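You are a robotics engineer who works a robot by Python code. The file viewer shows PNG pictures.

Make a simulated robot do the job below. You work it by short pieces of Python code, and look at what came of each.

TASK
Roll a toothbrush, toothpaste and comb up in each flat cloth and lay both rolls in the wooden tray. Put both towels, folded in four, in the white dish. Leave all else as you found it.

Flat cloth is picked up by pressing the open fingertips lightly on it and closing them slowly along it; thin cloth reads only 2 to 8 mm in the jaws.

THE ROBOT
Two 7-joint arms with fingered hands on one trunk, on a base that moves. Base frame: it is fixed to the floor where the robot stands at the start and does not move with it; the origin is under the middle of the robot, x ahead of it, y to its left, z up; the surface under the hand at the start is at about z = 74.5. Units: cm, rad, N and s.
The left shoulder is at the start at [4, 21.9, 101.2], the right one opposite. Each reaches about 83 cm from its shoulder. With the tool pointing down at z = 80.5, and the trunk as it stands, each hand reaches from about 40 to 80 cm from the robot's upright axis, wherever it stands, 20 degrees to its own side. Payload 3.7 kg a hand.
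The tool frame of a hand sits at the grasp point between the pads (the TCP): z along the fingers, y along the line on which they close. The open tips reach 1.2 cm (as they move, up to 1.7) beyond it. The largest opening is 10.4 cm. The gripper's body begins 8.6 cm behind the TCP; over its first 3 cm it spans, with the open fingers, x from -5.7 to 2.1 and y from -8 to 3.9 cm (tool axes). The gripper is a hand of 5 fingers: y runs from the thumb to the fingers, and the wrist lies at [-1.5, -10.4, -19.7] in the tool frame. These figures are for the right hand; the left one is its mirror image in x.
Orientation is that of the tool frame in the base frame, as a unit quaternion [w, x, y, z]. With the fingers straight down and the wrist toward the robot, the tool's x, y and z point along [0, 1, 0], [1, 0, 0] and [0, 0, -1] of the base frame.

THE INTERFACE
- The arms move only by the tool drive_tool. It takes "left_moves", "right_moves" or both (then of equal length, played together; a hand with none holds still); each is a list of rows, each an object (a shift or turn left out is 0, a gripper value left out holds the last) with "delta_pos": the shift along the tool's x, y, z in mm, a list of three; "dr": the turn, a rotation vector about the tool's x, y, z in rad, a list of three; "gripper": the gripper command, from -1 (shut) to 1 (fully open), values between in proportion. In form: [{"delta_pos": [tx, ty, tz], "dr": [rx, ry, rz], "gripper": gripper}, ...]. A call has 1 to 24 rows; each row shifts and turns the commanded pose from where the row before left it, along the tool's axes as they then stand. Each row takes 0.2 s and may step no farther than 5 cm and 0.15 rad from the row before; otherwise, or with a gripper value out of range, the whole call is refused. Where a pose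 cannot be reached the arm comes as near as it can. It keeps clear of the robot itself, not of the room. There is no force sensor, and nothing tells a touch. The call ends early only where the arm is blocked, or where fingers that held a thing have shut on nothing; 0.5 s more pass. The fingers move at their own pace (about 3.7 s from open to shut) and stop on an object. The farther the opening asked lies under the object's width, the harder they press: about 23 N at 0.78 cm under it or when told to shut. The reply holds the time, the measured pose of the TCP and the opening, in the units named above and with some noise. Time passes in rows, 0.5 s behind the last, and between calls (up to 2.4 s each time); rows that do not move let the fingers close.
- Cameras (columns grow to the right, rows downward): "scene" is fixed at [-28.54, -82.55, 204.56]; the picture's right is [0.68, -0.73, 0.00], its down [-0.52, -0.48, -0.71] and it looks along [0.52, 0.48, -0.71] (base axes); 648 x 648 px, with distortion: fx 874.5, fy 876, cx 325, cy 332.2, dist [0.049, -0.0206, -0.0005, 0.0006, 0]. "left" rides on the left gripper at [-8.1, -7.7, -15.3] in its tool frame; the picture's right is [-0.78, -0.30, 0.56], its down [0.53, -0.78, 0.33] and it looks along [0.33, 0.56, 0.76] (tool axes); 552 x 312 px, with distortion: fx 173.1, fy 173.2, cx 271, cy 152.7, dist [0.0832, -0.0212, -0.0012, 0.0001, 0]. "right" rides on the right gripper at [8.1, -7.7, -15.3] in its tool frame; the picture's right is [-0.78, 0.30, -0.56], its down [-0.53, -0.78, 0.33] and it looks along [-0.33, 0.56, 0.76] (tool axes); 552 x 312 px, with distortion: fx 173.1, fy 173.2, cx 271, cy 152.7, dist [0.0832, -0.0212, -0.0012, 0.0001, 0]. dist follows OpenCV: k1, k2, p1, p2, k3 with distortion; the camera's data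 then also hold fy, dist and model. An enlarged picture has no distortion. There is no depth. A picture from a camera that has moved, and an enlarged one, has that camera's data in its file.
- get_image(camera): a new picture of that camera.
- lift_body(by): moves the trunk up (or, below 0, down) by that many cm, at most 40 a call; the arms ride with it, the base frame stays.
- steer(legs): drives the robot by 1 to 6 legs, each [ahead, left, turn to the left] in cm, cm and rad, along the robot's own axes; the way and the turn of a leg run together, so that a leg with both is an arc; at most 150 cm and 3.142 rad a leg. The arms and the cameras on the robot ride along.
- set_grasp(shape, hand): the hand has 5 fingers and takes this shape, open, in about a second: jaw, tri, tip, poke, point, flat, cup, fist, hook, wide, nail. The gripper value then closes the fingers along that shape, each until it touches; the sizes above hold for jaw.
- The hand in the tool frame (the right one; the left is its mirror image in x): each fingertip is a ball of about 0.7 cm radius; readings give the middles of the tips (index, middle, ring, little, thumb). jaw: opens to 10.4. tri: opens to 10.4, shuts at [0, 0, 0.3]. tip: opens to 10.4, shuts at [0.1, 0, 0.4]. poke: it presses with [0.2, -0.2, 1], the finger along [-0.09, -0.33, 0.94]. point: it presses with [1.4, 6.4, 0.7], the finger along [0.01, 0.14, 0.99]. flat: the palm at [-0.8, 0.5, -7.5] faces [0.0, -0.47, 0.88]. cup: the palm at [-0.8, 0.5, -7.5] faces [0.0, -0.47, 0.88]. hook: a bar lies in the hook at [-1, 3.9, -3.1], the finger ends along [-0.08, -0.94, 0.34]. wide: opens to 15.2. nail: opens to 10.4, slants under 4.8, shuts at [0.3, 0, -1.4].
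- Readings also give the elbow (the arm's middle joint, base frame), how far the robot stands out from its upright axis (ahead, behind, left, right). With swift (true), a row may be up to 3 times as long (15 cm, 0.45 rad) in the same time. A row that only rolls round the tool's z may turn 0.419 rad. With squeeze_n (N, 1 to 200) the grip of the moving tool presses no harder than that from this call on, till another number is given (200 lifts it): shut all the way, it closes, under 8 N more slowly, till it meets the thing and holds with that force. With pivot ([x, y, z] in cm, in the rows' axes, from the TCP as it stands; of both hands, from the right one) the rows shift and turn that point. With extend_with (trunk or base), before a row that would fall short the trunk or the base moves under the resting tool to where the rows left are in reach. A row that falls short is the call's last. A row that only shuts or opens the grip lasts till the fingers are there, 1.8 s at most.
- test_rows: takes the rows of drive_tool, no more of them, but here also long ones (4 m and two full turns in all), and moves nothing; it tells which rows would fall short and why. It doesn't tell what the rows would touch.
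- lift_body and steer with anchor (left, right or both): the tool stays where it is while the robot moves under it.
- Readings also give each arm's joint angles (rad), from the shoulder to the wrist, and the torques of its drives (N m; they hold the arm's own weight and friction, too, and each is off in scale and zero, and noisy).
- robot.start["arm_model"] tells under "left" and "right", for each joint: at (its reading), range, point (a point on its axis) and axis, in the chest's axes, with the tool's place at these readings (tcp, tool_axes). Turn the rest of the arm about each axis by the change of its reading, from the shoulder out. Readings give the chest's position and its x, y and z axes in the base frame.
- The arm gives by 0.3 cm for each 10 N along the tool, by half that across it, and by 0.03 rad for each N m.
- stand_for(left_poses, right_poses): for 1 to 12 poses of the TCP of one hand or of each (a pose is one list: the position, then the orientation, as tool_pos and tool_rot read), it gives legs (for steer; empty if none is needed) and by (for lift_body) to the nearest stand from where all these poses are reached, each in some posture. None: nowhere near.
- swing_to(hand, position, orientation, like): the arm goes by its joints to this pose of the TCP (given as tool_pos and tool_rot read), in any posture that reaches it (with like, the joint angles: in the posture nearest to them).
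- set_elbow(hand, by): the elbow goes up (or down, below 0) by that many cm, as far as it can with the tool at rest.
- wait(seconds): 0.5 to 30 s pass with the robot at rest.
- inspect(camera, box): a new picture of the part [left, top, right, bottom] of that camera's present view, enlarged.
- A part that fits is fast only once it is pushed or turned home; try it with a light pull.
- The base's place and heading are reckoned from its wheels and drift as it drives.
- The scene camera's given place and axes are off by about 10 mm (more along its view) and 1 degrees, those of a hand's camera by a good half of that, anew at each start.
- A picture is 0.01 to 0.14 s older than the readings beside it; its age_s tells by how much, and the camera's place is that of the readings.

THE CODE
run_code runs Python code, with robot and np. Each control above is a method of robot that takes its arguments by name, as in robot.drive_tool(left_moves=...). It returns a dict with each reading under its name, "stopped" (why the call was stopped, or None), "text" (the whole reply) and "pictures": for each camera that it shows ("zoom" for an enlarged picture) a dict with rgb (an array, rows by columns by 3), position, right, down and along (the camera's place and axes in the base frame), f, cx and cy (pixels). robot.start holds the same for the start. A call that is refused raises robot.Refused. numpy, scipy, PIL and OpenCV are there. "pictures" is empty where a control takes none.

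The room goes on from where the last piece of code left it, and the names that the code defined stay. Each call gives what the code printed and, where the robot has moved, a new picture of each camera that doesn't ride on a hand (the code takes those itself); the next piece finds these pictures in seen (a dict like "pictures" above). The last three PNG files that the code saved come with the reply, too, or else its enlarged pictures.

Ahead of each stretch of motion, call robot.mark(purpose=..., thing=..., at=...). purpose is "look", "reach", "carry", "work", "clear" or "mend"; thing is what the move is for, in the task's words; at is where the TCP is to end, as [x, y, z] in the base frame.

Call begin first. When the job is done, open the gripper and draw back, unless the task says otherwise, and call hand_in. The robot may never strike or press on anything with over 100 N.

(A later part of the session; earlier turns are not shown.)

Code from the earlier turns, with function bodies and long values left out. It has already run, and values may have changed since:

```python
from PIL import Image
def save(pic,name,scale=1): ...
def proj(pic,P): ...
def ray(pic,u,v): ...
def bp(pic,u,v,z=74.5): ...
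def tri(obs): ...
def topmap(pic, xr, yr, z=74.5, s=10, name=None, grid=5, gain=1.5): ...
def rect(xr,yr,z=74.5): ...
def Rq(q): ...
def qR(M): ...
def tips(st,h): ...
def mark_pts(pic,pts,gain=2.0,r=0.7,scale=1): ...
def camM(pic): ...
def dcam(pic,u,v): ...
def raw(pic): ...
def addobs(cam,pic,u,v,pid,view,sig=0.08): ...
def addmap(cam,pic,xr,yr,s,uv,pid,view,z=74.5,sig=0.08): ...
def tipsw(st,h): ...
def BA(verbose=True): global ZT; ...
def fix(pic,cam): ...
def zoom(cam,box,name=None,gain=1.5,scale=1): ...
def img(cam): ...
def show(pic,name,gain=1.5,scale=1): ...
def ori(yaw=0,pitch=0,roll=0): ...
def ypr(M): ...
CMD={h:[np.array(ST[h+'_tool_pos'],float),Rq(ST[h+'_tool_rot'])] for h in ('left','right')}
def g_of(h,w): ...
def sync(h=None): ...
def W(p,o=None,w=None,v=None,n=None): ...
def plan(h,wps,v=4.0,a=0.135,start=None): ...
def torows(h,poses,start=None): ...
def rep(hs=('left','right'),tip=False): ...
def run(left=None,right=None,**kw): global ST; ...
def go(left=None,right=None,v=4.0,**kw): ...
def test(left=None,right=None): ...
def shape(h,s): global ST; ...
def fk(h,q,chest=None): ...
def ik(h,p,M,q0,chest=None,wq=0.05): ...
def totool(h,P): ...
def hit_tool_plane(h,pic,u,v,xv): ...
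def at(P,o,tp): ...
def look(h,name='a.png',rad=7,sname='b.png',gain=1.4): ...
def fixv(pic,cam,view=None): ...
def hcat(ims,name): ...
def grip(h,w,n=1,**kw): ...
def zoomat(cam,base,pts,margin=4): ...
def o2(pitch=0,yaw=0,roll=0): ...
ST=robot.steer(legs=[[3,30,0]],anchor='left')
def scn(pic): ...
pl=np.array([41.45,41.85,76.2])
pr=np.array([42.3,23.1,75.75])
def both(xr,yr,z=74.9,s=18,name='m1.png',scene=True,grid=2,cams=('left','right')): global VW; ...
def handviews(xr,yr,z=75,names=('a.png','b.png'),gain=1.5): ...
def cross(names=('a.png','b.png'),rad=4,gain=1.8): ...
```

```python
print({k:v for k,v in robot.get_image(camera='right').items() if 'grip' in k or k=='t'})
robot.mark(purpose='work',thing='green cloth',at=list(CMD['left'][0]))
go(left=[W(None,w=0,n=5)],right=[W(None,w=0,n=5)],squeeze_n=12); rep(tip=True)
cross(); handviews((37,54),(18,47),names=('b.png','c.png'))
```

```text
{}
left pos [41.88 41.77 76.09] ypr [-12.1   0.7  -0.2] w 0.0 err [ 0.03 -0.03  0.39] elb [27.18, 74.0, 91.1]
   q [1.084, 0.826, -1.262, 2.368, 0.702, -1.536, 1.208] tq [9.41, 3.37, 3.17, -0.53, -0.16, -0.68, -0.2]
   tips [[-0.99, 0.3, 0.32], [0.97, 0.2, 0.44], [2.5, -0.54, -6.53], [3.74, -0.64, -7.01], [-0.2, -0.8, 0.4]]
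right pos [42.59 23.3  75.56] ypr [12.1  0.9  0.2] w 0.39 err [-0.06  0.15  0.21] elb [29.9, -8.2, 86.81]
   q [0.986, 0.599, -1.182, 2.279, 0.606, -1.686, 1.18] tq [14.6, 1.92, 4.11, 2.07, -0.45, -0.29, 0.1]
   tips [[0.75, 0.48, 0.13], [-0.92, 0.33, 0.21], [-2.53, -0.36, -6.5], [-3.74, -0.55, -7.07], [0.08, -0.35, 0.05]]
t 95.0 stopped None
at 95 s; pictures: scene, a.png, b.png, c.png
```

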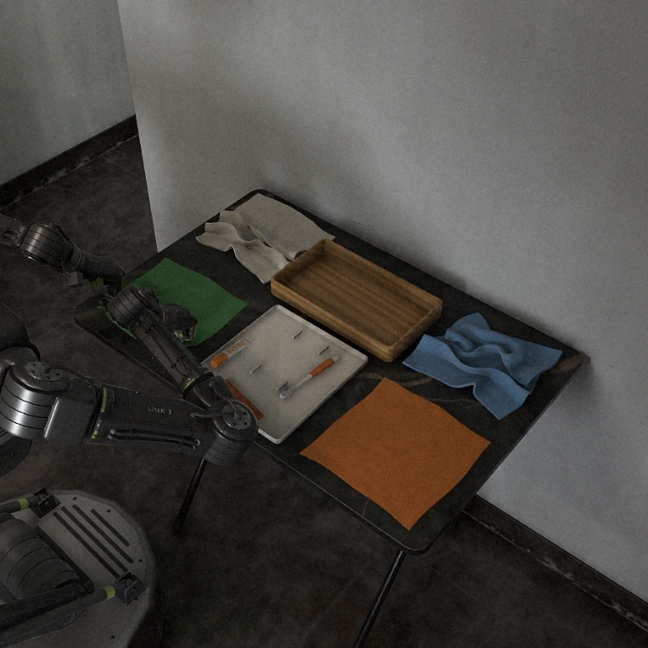

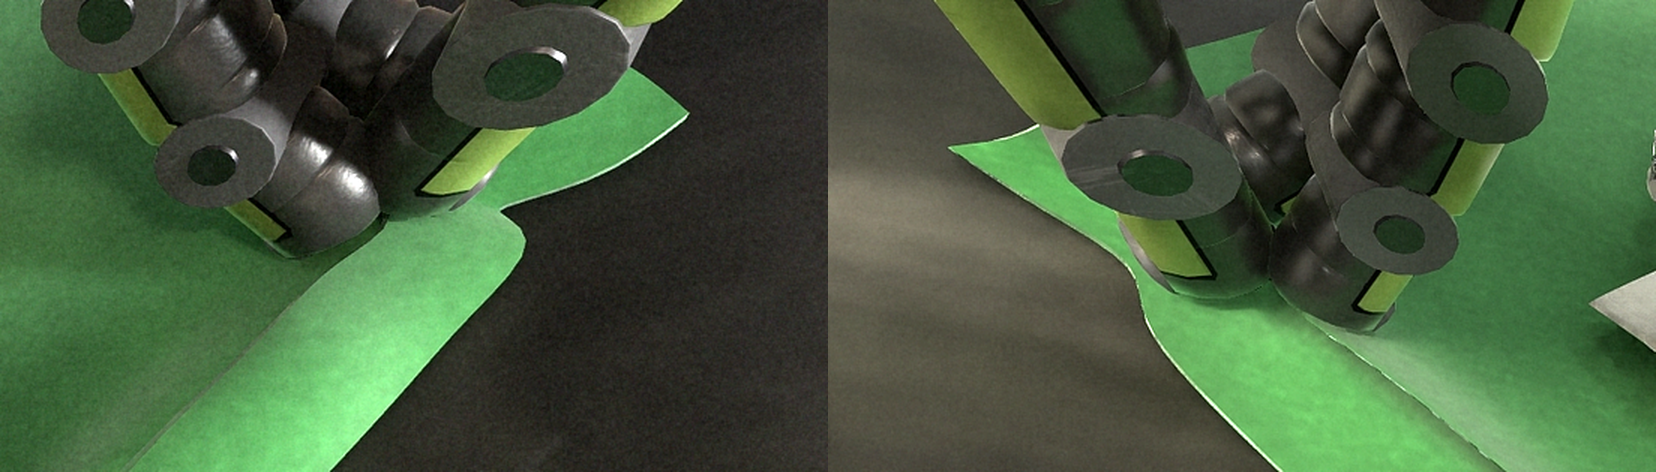

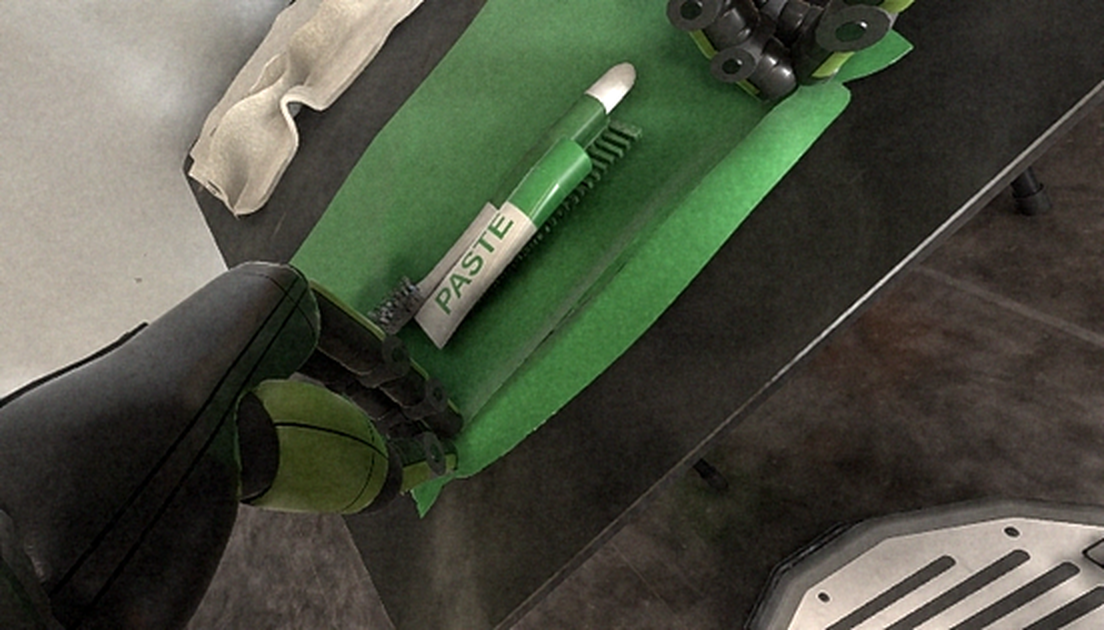

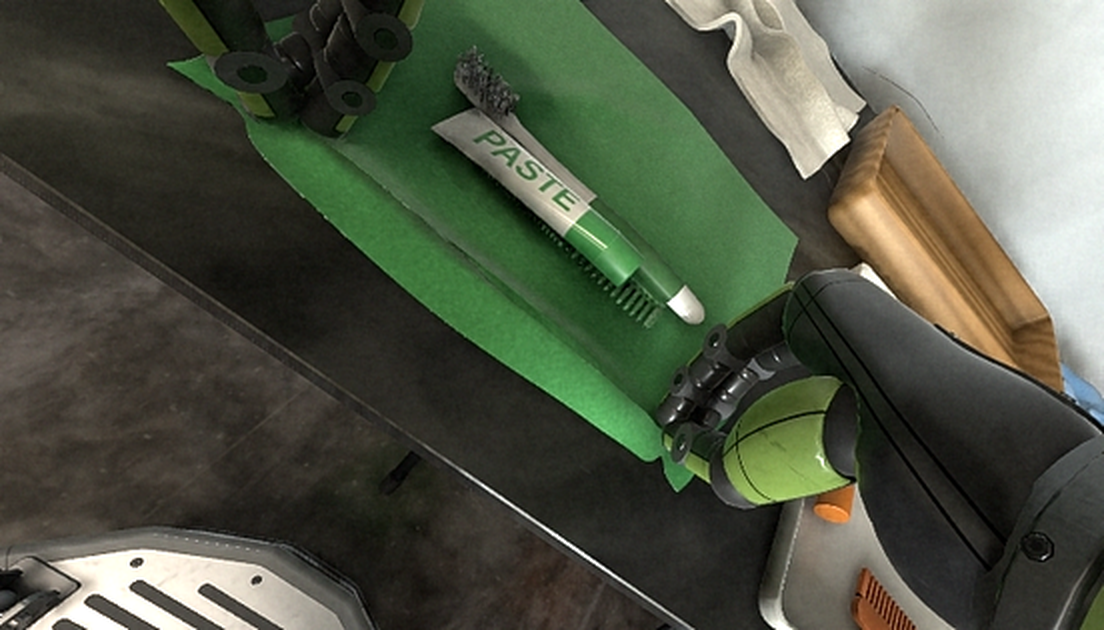

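```python
robot.mark(purpose='work',thing='green cloth',at=list(CMD['left'][0]+[0.3,0,2.2]))
go(left=[W(CMD['left'][0]+[0.3,0,2.2],n=4)],right=[W(CMD['right'][0]+[0.3,0,2.2],n=4)]); rep(tip=True)
cross(rad=5); handviews((37,54),(18,47),names=('b.png','c.png'))
```

```text
left pos [42.14 41.84 77.91] ypr [-12.1   0.9  -0.2] w 0.0 err [-0.01  0.04  0.01] elb [27.91, 73.91, 92.29]
   q [1.143, 0.822, -1.246, 2.37, 0.771, -1.562, 1.208] tq [12.0, 1.43, 5.31, 0.28, -0.81, 0.24, -0.07]
   tips [[-0.9, 0.15, 0.41], [0.97, 0.2, 0.44], [2.44, -0.44, -6.63], [3.74, -0.55, -7.1], [-0.2, -0.8, 0.4]]
right pos [42.97 23.31 77.68] ypr [12.1  1.   0.1] w 0.04 err [0.02 0.16 0.13] elb [30.8, -8.01, 88.21]
   q [1.042, 0.59, -1.157, 2.281, 0.672, -1.719, 1.182] tq [16.22, 1.31, 4.86, 2.08, -0.78, 0.44, 0.19]
   tips [[0.75, 0.47, 0.2], [-1.0, 0.03, 0.24], [-2.53, -0.36, -6.5], [-3.74, -0.55, -7.07], [0.0, -0.17, 0.13]]
t 96.3 stopped None
at 97 s; pictures: scene, a.png, b.png, c.png
```

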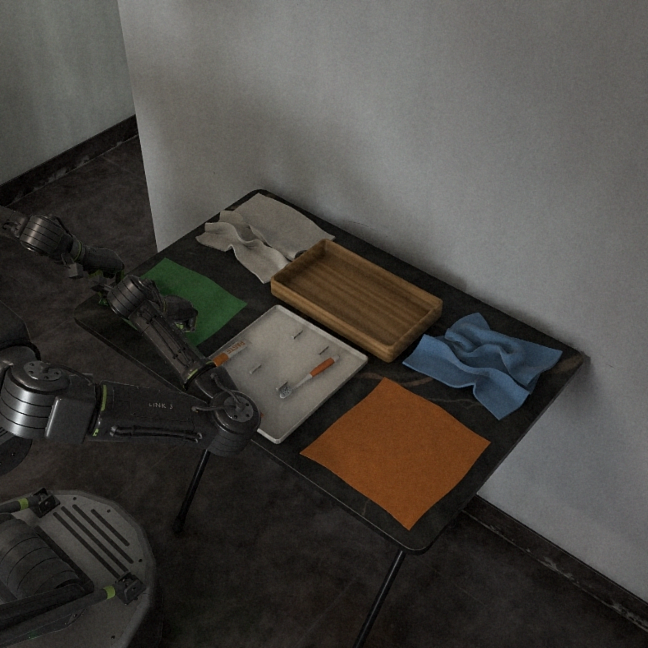

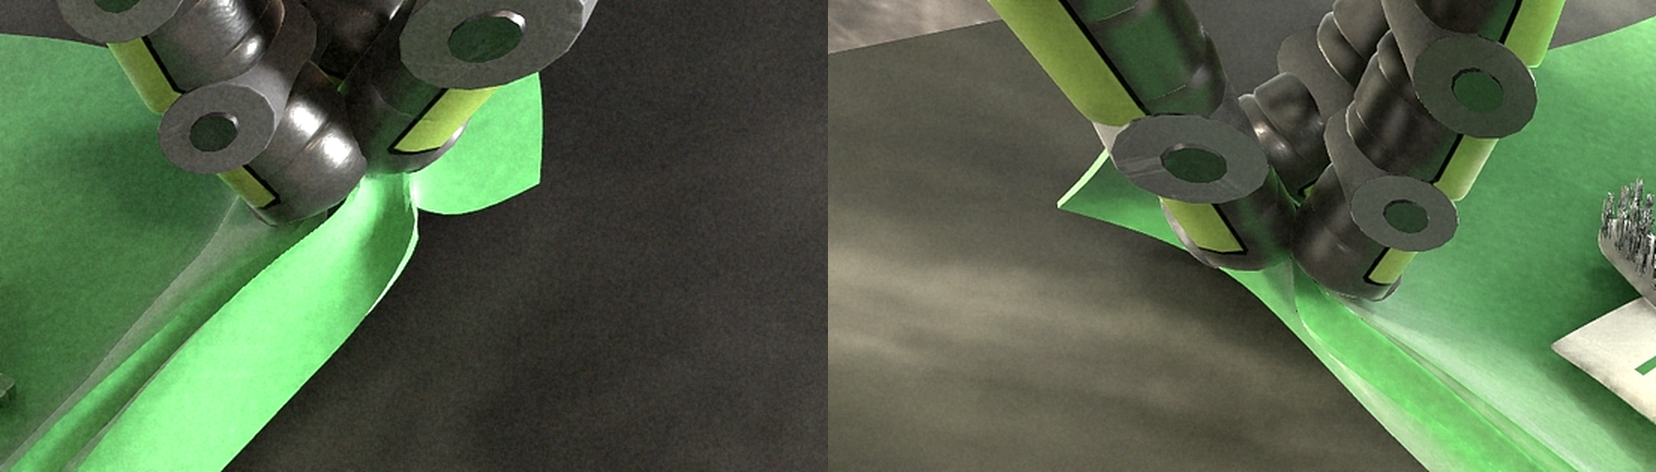

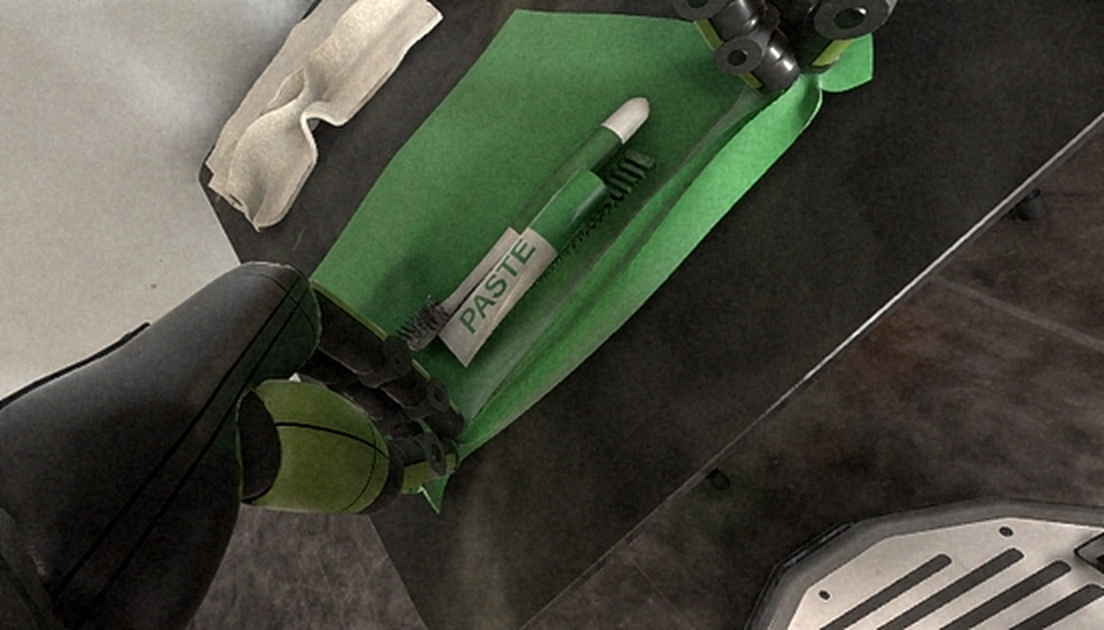

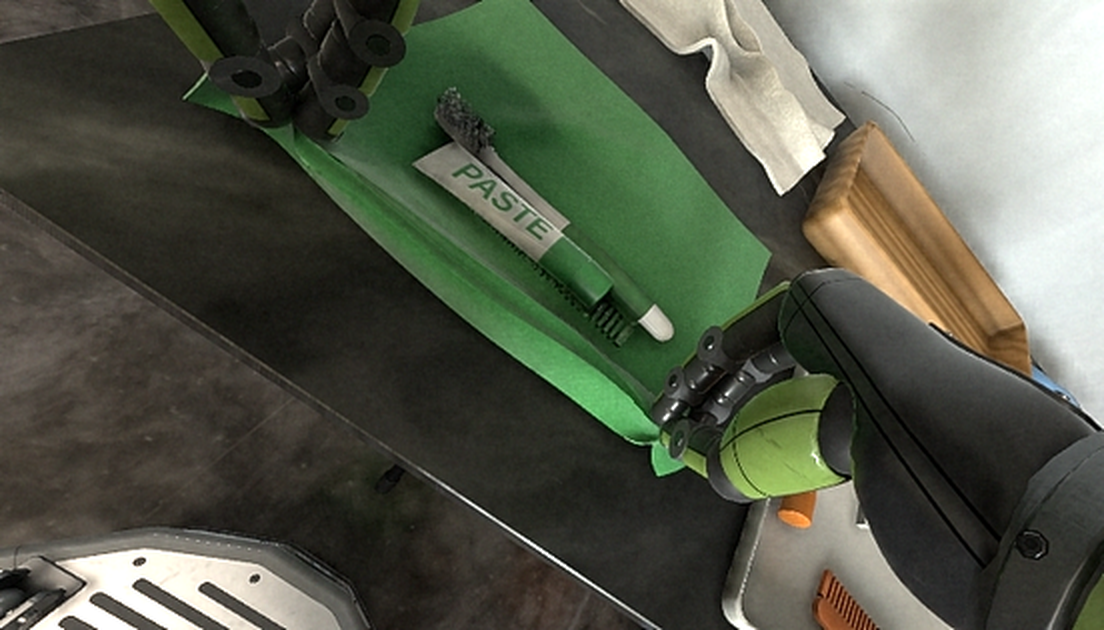

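```python
robot.mark(purpose='work',thing='green cloth',at=[49,41.9,79.6])
go(left=[W((44.3,41.9,79.2),o2(10,-12),n=3),W((48.5,41.95,79.6),o2(25,-12),n=4)],right=[W((44.8,23.1,78.8),o2(10,12),n=3),W((48.8,23.05,79.2),o2(25,12),n=4)]); rep(tip=True)
handviews((40,58),(18,47),z=77,names=('b.png','c.png'))
both((38,66),(17,48),z=76,s=18,scene=False)
```

```text
left pos [48.52 42.   79.65] ypr [-13.2  24.1  -5.6] w 0.0 err [0.02 0.05 0.05] elb [32.22, 69.5, 94.28]
   q [1.274, 0.644, -1.157, 1.789, 1.265, -1.632, 0.871] tq [15.71, 1.47, 6.34, 0.12, -0.32, 0.23, -0.08]
   tips [[-0.9, 0.15, 0.41], [0.97, 0.2, 0.44], [2.44, -0.44, -6.63], [3.74, -0.55, -7.1], [-0.05, -0.69, 0.41]]
right pos [48.81 23.23 79.31] ypr [13.  24.2  5.5] w 0.0 err [0.01 0.18 0.11] elb [34.2, -4.1, 90.81]
   q [1.171, 0.449, -1.025, 1.728, 1.117, -1.759, 0.899] tq [20.33, 0.26, 5.93, 2.23, -0.21, 0.37, 0.11]
   tips [[0.85, 0.45, 0.24], [-0.89, 0.14, 0.24], [-2.53, -0.36, -6.5], [-3.74, -0.55, -7.07], [0.13, -0.19, 0.06]]
t 98.7 stopped None
at 99 s; pictures: scene, b.png, c.png, m1.png
```

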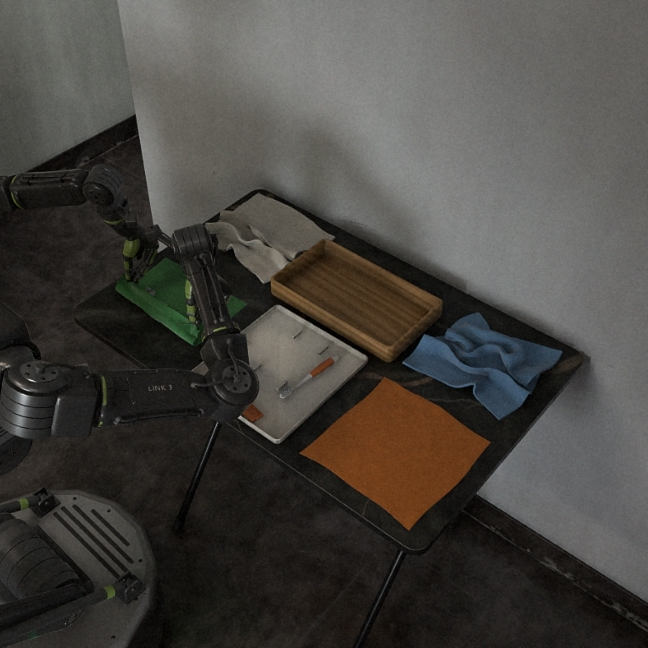

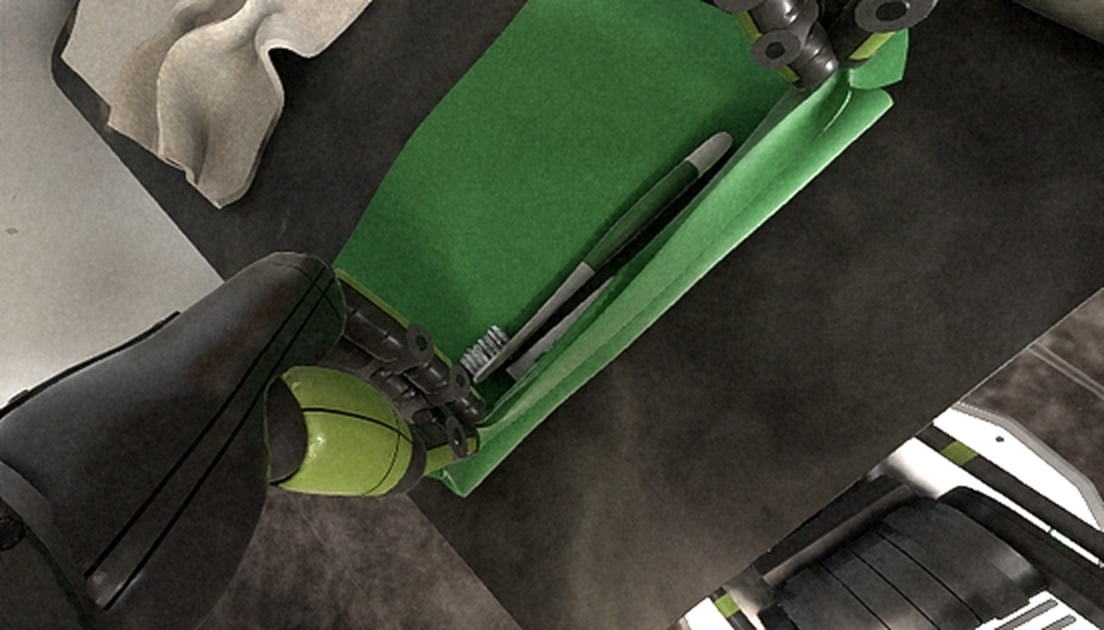

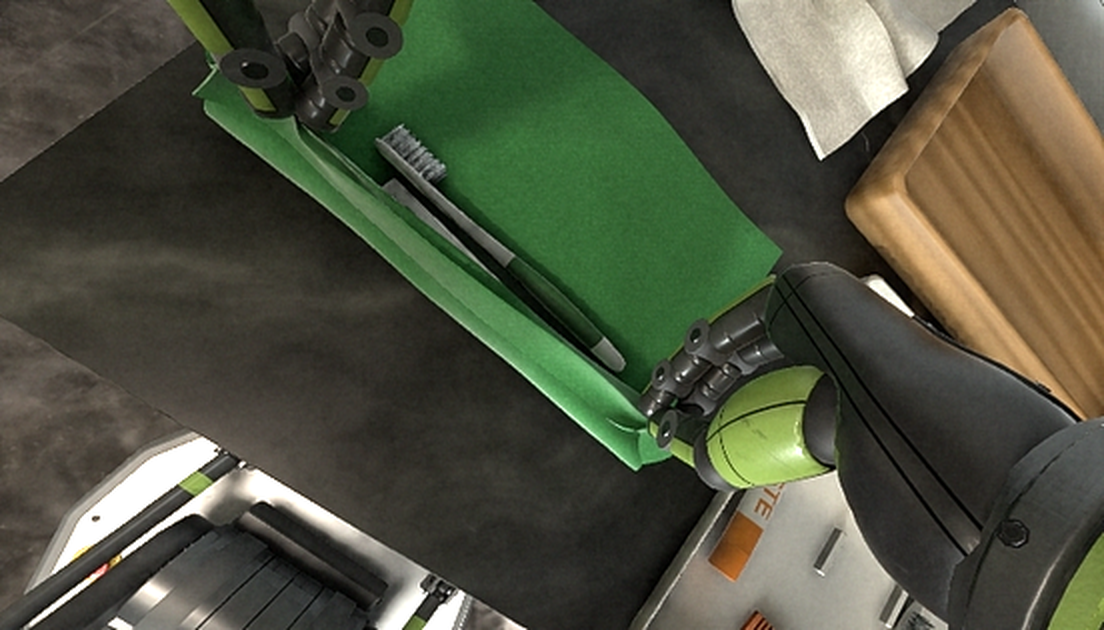

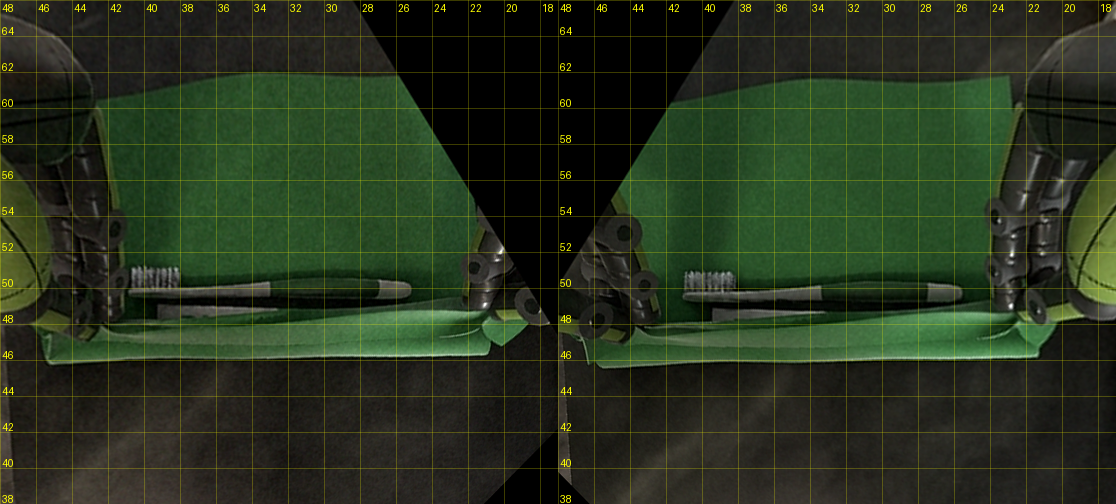

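```python
robot.mark(purpose='work',thing='green cloth',at=[53.8,42.2,78.2])
go(left=[W((51.5,42.1,79.1),o2(32,-12),n=3),W((53.8,42.2,78.2),o2(36,-12),n=3)],right=[W((51.9,22.9,78.7),o2(32,12),n=3),W((54.2,22.8,77.8),o2(36,12),n=3)]); rep(tip=True)
handviews((44,60),(18,47),z=77,names=('b.png','c.png'))
both((42,66),(17,48),z=76,s=20,scene=False)
```

```text
left pos [53.88 42.28 78.23] ypr [-14.6  35.1  -8.7] w 0.0 err [0.08 0.08 0.03] elb [35.1, 64.5, 94.7]
   q [1.318, 0.466, -1.171, 1.309, 1.36, -1.682, 0.614] tq [19.06, 0.15, 5.79, 0.62, -0.05, 0.19, -0.09]
   tips [[-0.9, 0.15, 0.41], [0.97, 0.2, 0.44], [2.44, -0.44, -6.63], [3.74, -0.55, -7.1], [-0.05, -0.69, 0.41]]
right pos [54.12 22.92 77.9 ] ypr [14.6 35.2  8.5] w 0.0 err [-0.08  0.12  0.1 ] elb [36.28, 0.39, 92.42]
   q [1.244, 0.298, -1.031, 1.241, 1.199, -1.765, 0.642] tq [24.0, -0.37, 4.93, 2.96, -0.01, 0.31, 0.15]
   tips [[0.86, 0.52, 0.36], [-0.89, 0.14, 0.24], [-2.53, -0.36, -6.5], [-3.74, -0.55, -7.07], [0.11, -0.13, -0.04]]
t 100.5 stopped None
at 106 s; pictures: scene, b.png, c.png, m1.png
```

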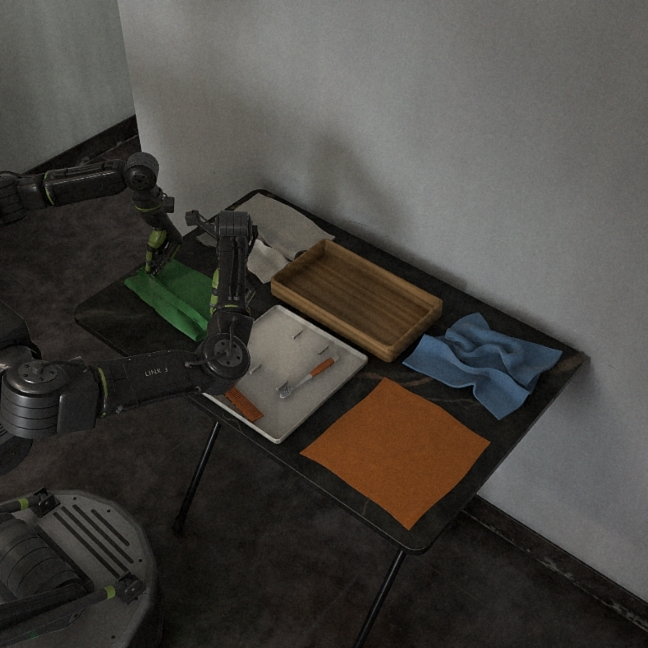

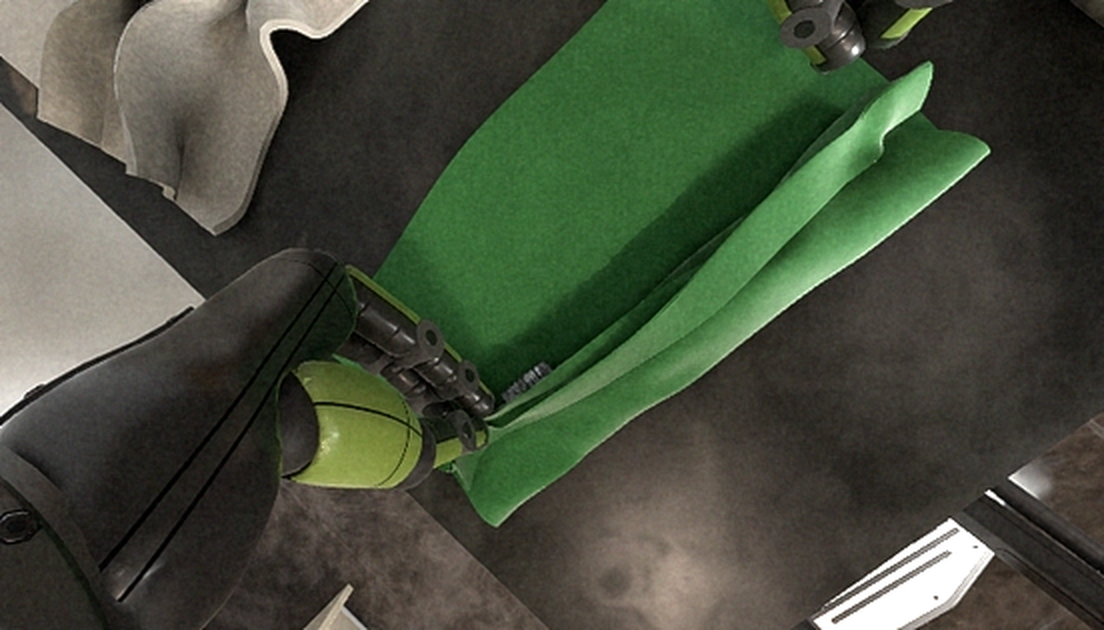

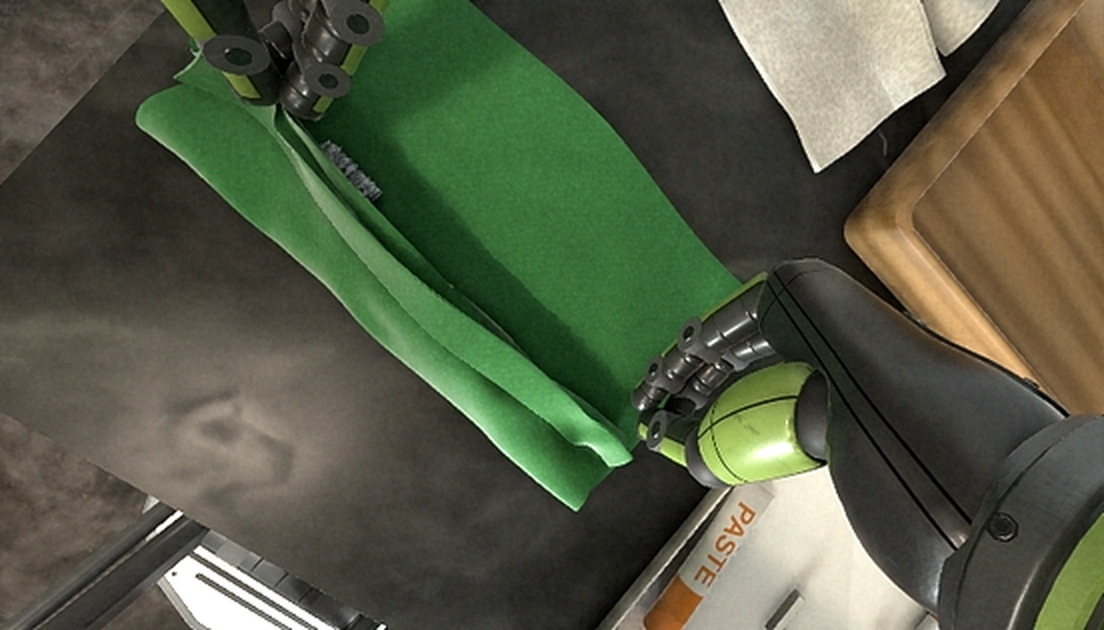

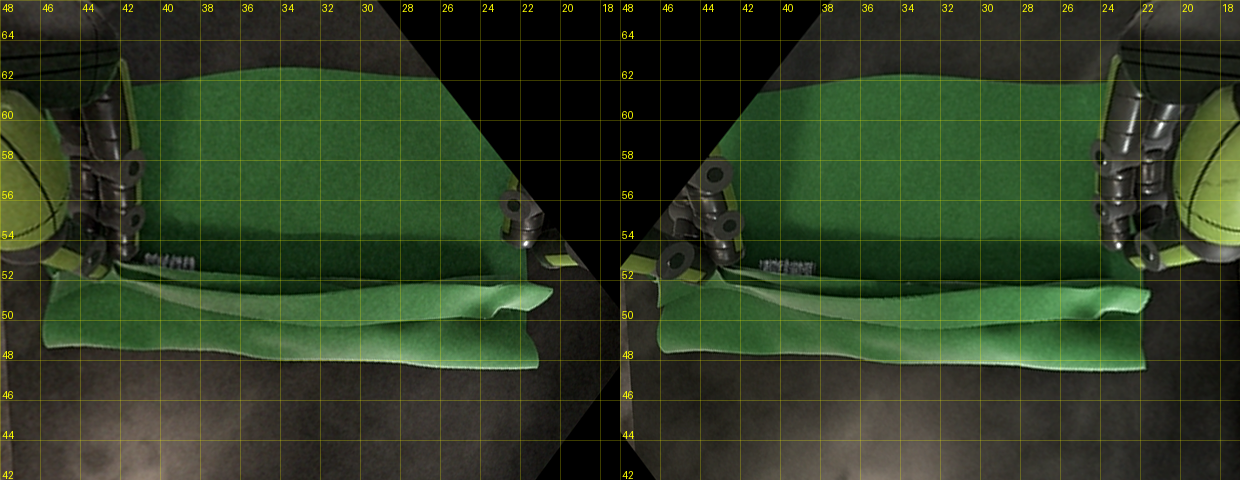

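```python
l=zoomat('left',img('left'),rect((47,54),(19,32),77)); r=zoomat('right',img('right'),rect((47,54),(19,32),77)); s=scn(zoomat('scene',scn(img('scene')),rect((45,58),(19,46),77)))
show(l,'a.png',1.4,2); show(r,'b.png',1.4,2); show(s,'c.png',2,1.5)
```

```text
at 112 s; pictures: a.png, b.png, c.png
```

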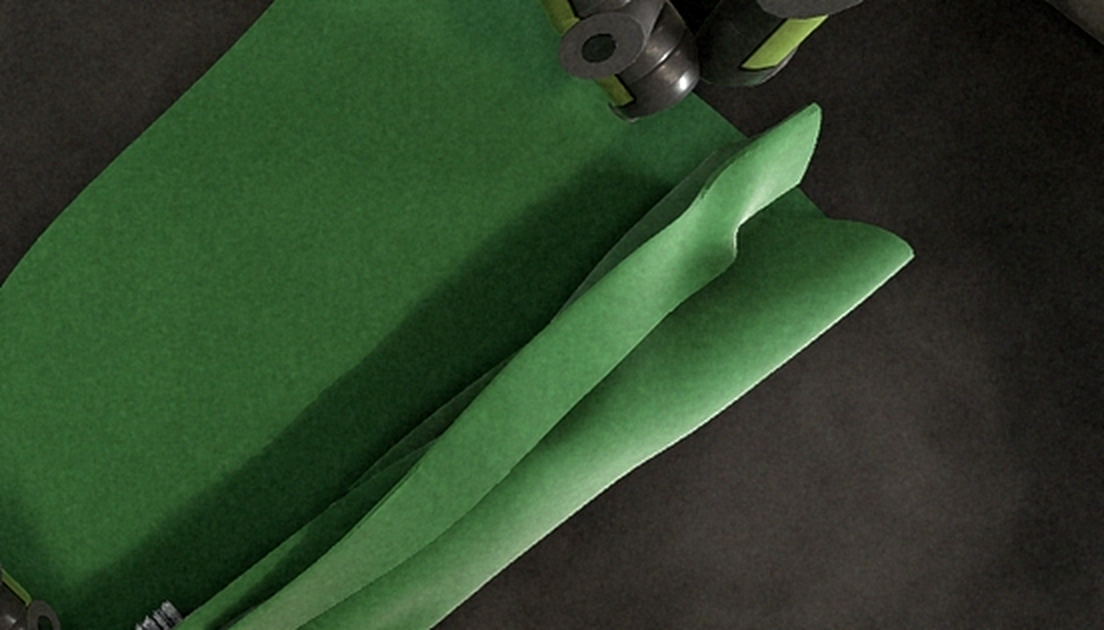

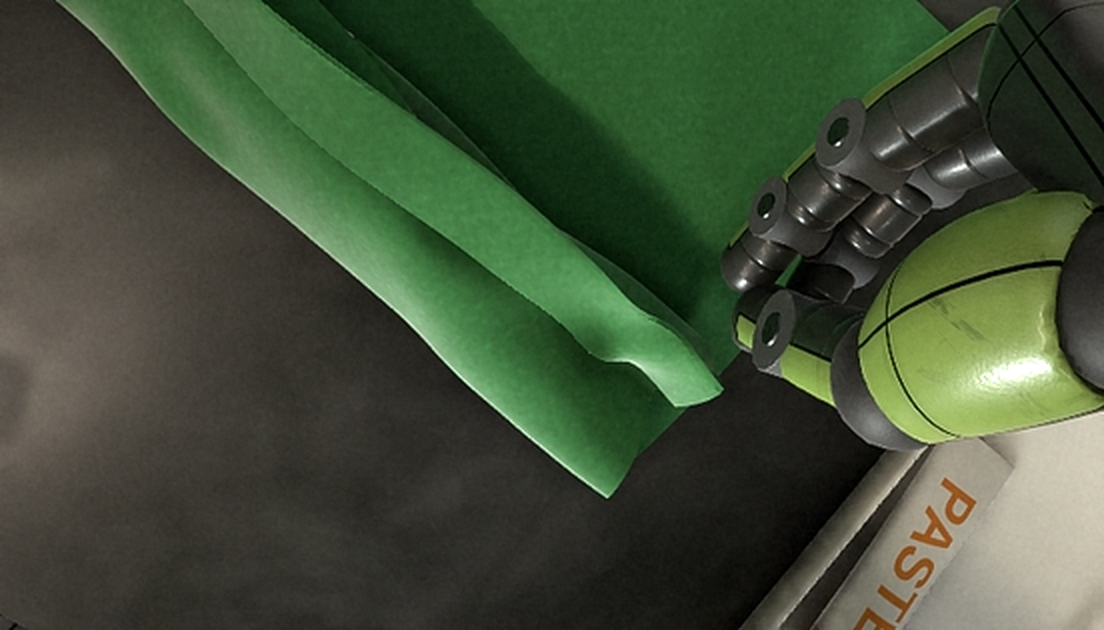

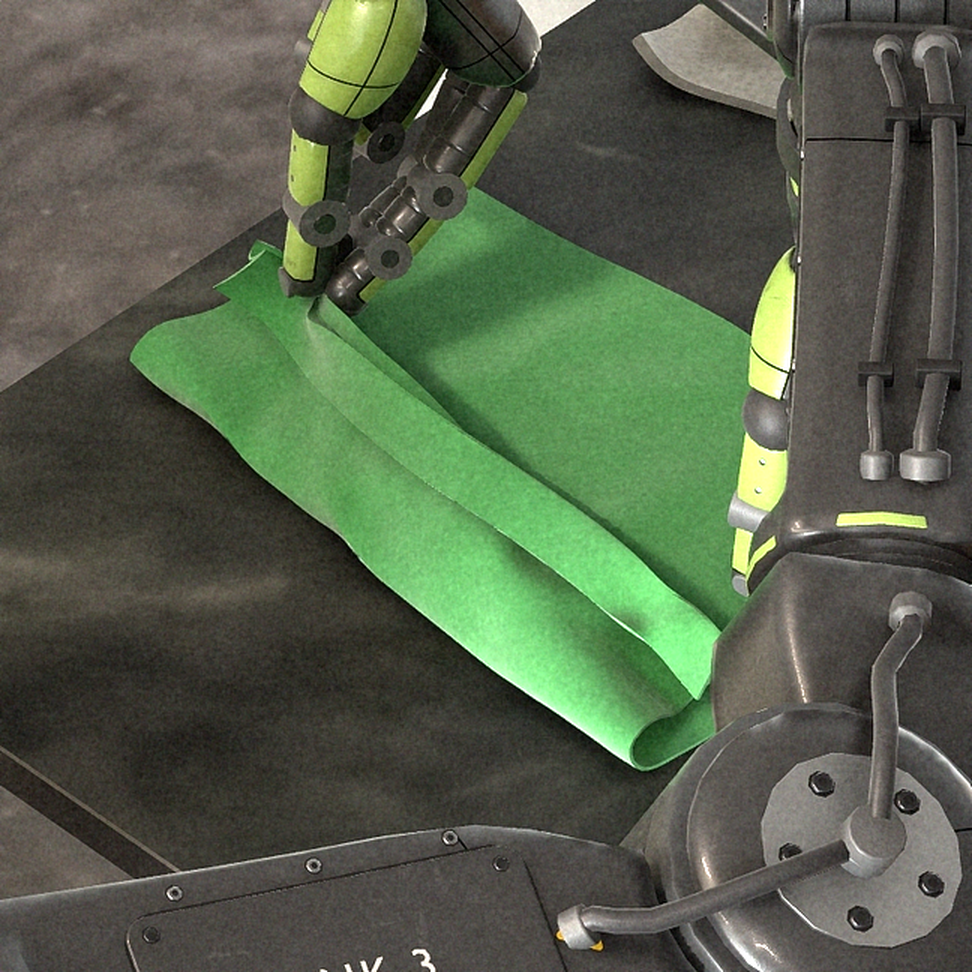

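```python
both((44,58),(19,48),z=76,s=36,name=None,grid=1)
ims=[topmap(fixv(VW['left'],'left'),(45,56),(19,48),z=76,s=40,grid=1,gain=1.3),topmap(fixv(VW['right'],'right'),(45,56),(19,48),z=76,s=40,grid=1,gain=1.3),topmap(VW['scene'],(45,56),(19,48),z=76,s=40,grid=1,gain=1.8)]
def vcat(ims,name):
    I=Image.new('RGB',(max(i.width for i in ims),sum(i.height for i in ims))); y=0
    for i in ims: I.paste(i,(0,y)); y+=i.height
    I.save(name)
vcat(ims,'m1.png'); print([VW[c]['position'] for c in VW])
def oL(p,rho=23,yw=3): return o2(p,-yw,-rho)
def oR(p,rho=23,yw=3): return o2(p,yw,rho)
test(left=[W((52,41,81),oL(15)),W((48,38,80),oL(-10)),W((50.5,38,76.5),oL(-15)),W((51,38,77),oL(25)),W((52,38,78),oL(65))],right=[W((52,24,81),oR(15)),W((48,28.5,80),oR(-10)),W((50.5,28.5,76.1),oR(-15)),W((51,28.5,76.6),oR(25)),W((52,28.5,77.6),oR(65))])
```

```text
[array([55.272, 36.094, 95.575]), array([55.163, 29.716, 96.254]), array([-28.01 , -82.153, 203.369])]
every row is in reach
left fingertips at the last pose, as now bent (base frame): [[52.1, 37.1, 77.9], [51.4, 38.7, 77.5], [56.5, 43.0, 80.4], [56.5, 44.3, 80.5], [51.4, 37.9, 78.5]]
right fingertips at the last pose, as now bent (base frame): [[52.1, 29.6, 77.2], [51.6, 27.9, 77.1], [56.0, 23.9, 80.0], [56.0, 22.6, 80.1], [51.6, 28.8, 78.0]]
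at 114 s; pictures: scene, m1.png
```

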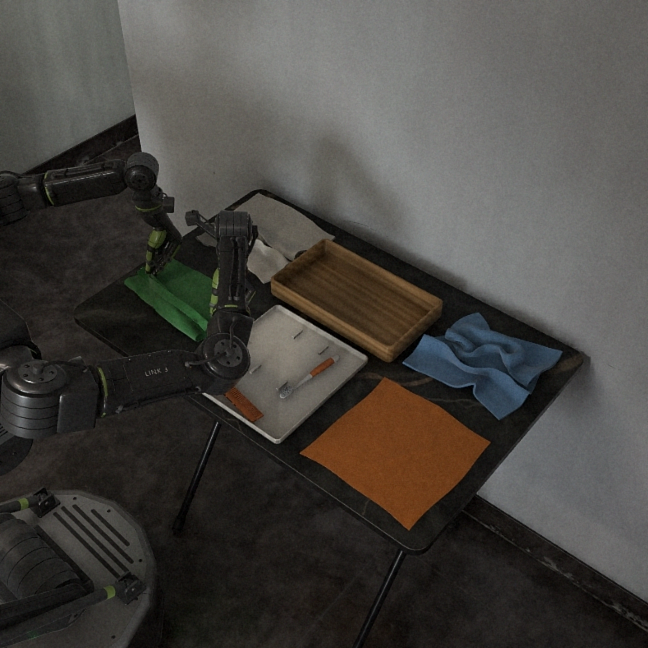

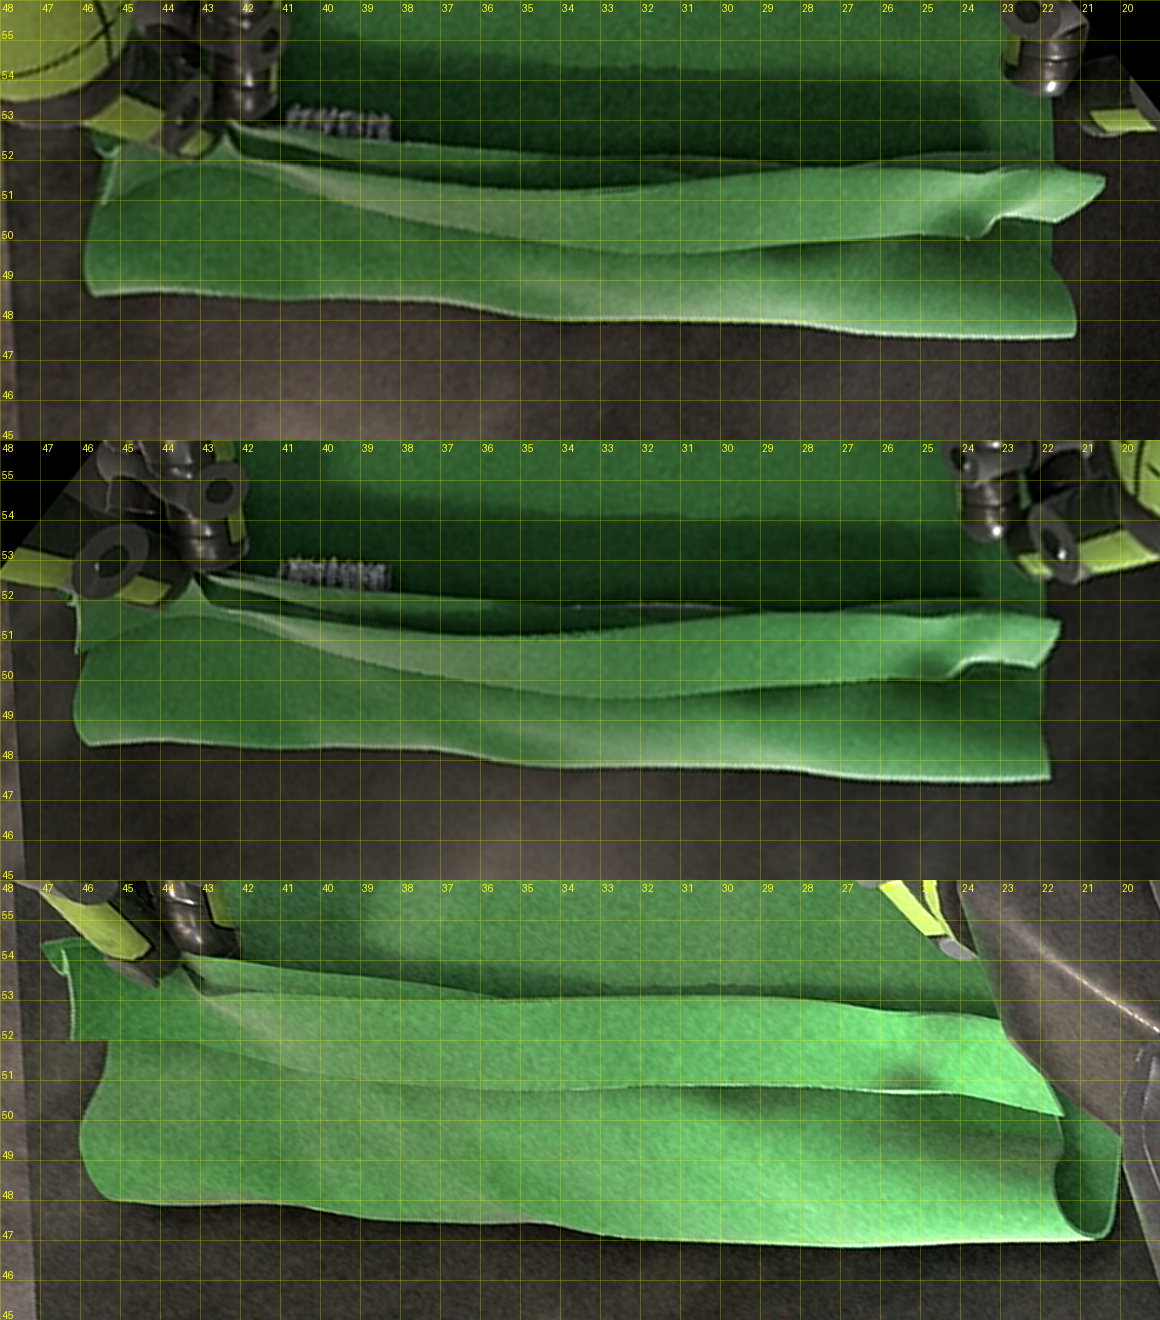

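```python
OFF={'left':np.array([0.09,0.13,-0.12]),'right':np.array([-0.11,-0.11,0.25])}
def byF(h,F,M,w): return np.array(F,float)-OFF[h]-M@np.array([0,w/2+0.72,0.42])
def byT(h,T,M,w): return np.array(T,float)-OFF[h]-M@np.array([0,-w/2-0.78,0.27])
yr_=28.6; w0=5.6
robot.mark(purpose='work',thing='green cloth',at=list(byF('right',(53.4,yr_,76.05),oR(-3),w0)))
go(left=[W((54.1,42.2,76.9),n=4)],right=[W((53.5,23.3,80.5),o2(28,10,6),n=2),W((49,26.5,81.5),oR(8),w=w0,n=5),W(byF('right',(49.8,yr_,79.6),oR(0),w0),oR(0),n=3),W(byF('right',(50.2,yr_,78.5),oR(0),w0),n=2)],squeeze_n=200)
go(right=[W(byF('right',(51.4,yr_,78.15),oR(0),w0),n=2),W(byF('right',(52.7,yr_,77.3),oR(-1),w0),oR(-1),n=2),W(byF('right',(53.4,yr_,76.1),oR(-3),w0),oR(-3),n=2)]); rep(tip=True)
def views(xr=(44,60),yr=(19,47),z=77):
    l=zoomat('left',img('left'),rect(xr,yr,z)); r=zoomat('right',img('right'),rect(xr,yr,z)); s=scn(zoomat('scene',scn(img('scene')),rect(xr,yr,z)))
    show(l,'a.png',1.5,2); show(r,'b.png',1.5,2); show(s,'c.png',2,1.3); return l,r,s
l,r,s=views()
```

```text
left pos [54.12 42.23 76.96] ypr [-14.6  35.1  -8.7] w 0.0 err [0.02 0.03 0.06] elb [35.1, 64.31, 94.2]
   q [1.299, 0.457, -1.178, 1.288, 1.344, -1.66, 0.599] tq [17.89, 0.32, 5.82, 0.52, -0.01, 0.18, -0.06]
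   tips [[-0.76, 0.01, 0.24], [1.0, -0.91, -0.13], [2.45, -0.44, -6.51], [3.65, -0.51, -7.02], [0.0, 0.83, -0.05]]
right pos [49.96 28.51 76.03] ypr [ 2.7 -4.1 22.8] w 5.57 err [-0.02  0.13  0.05] elb [28.69, -7.29, 84.09]
   q [0.871, 0.56, -1.056, 2.073, 0.529, -1.311, 1.326] tq [17.03, 0.94, 5.11, 3.3, -0.67, 0.9, 0.18]
   tips [[0.87, 3.56, 0.31], [-0.89, 3.43, 0.46], [-2.41, -0.67, -5.55], [-3.64, -0.79, -6.24], [0.07, -3.66, 0.28]]
t 118.6 stopped None
at 123 s; pictures: scene, a.png, b.png, c.png
```

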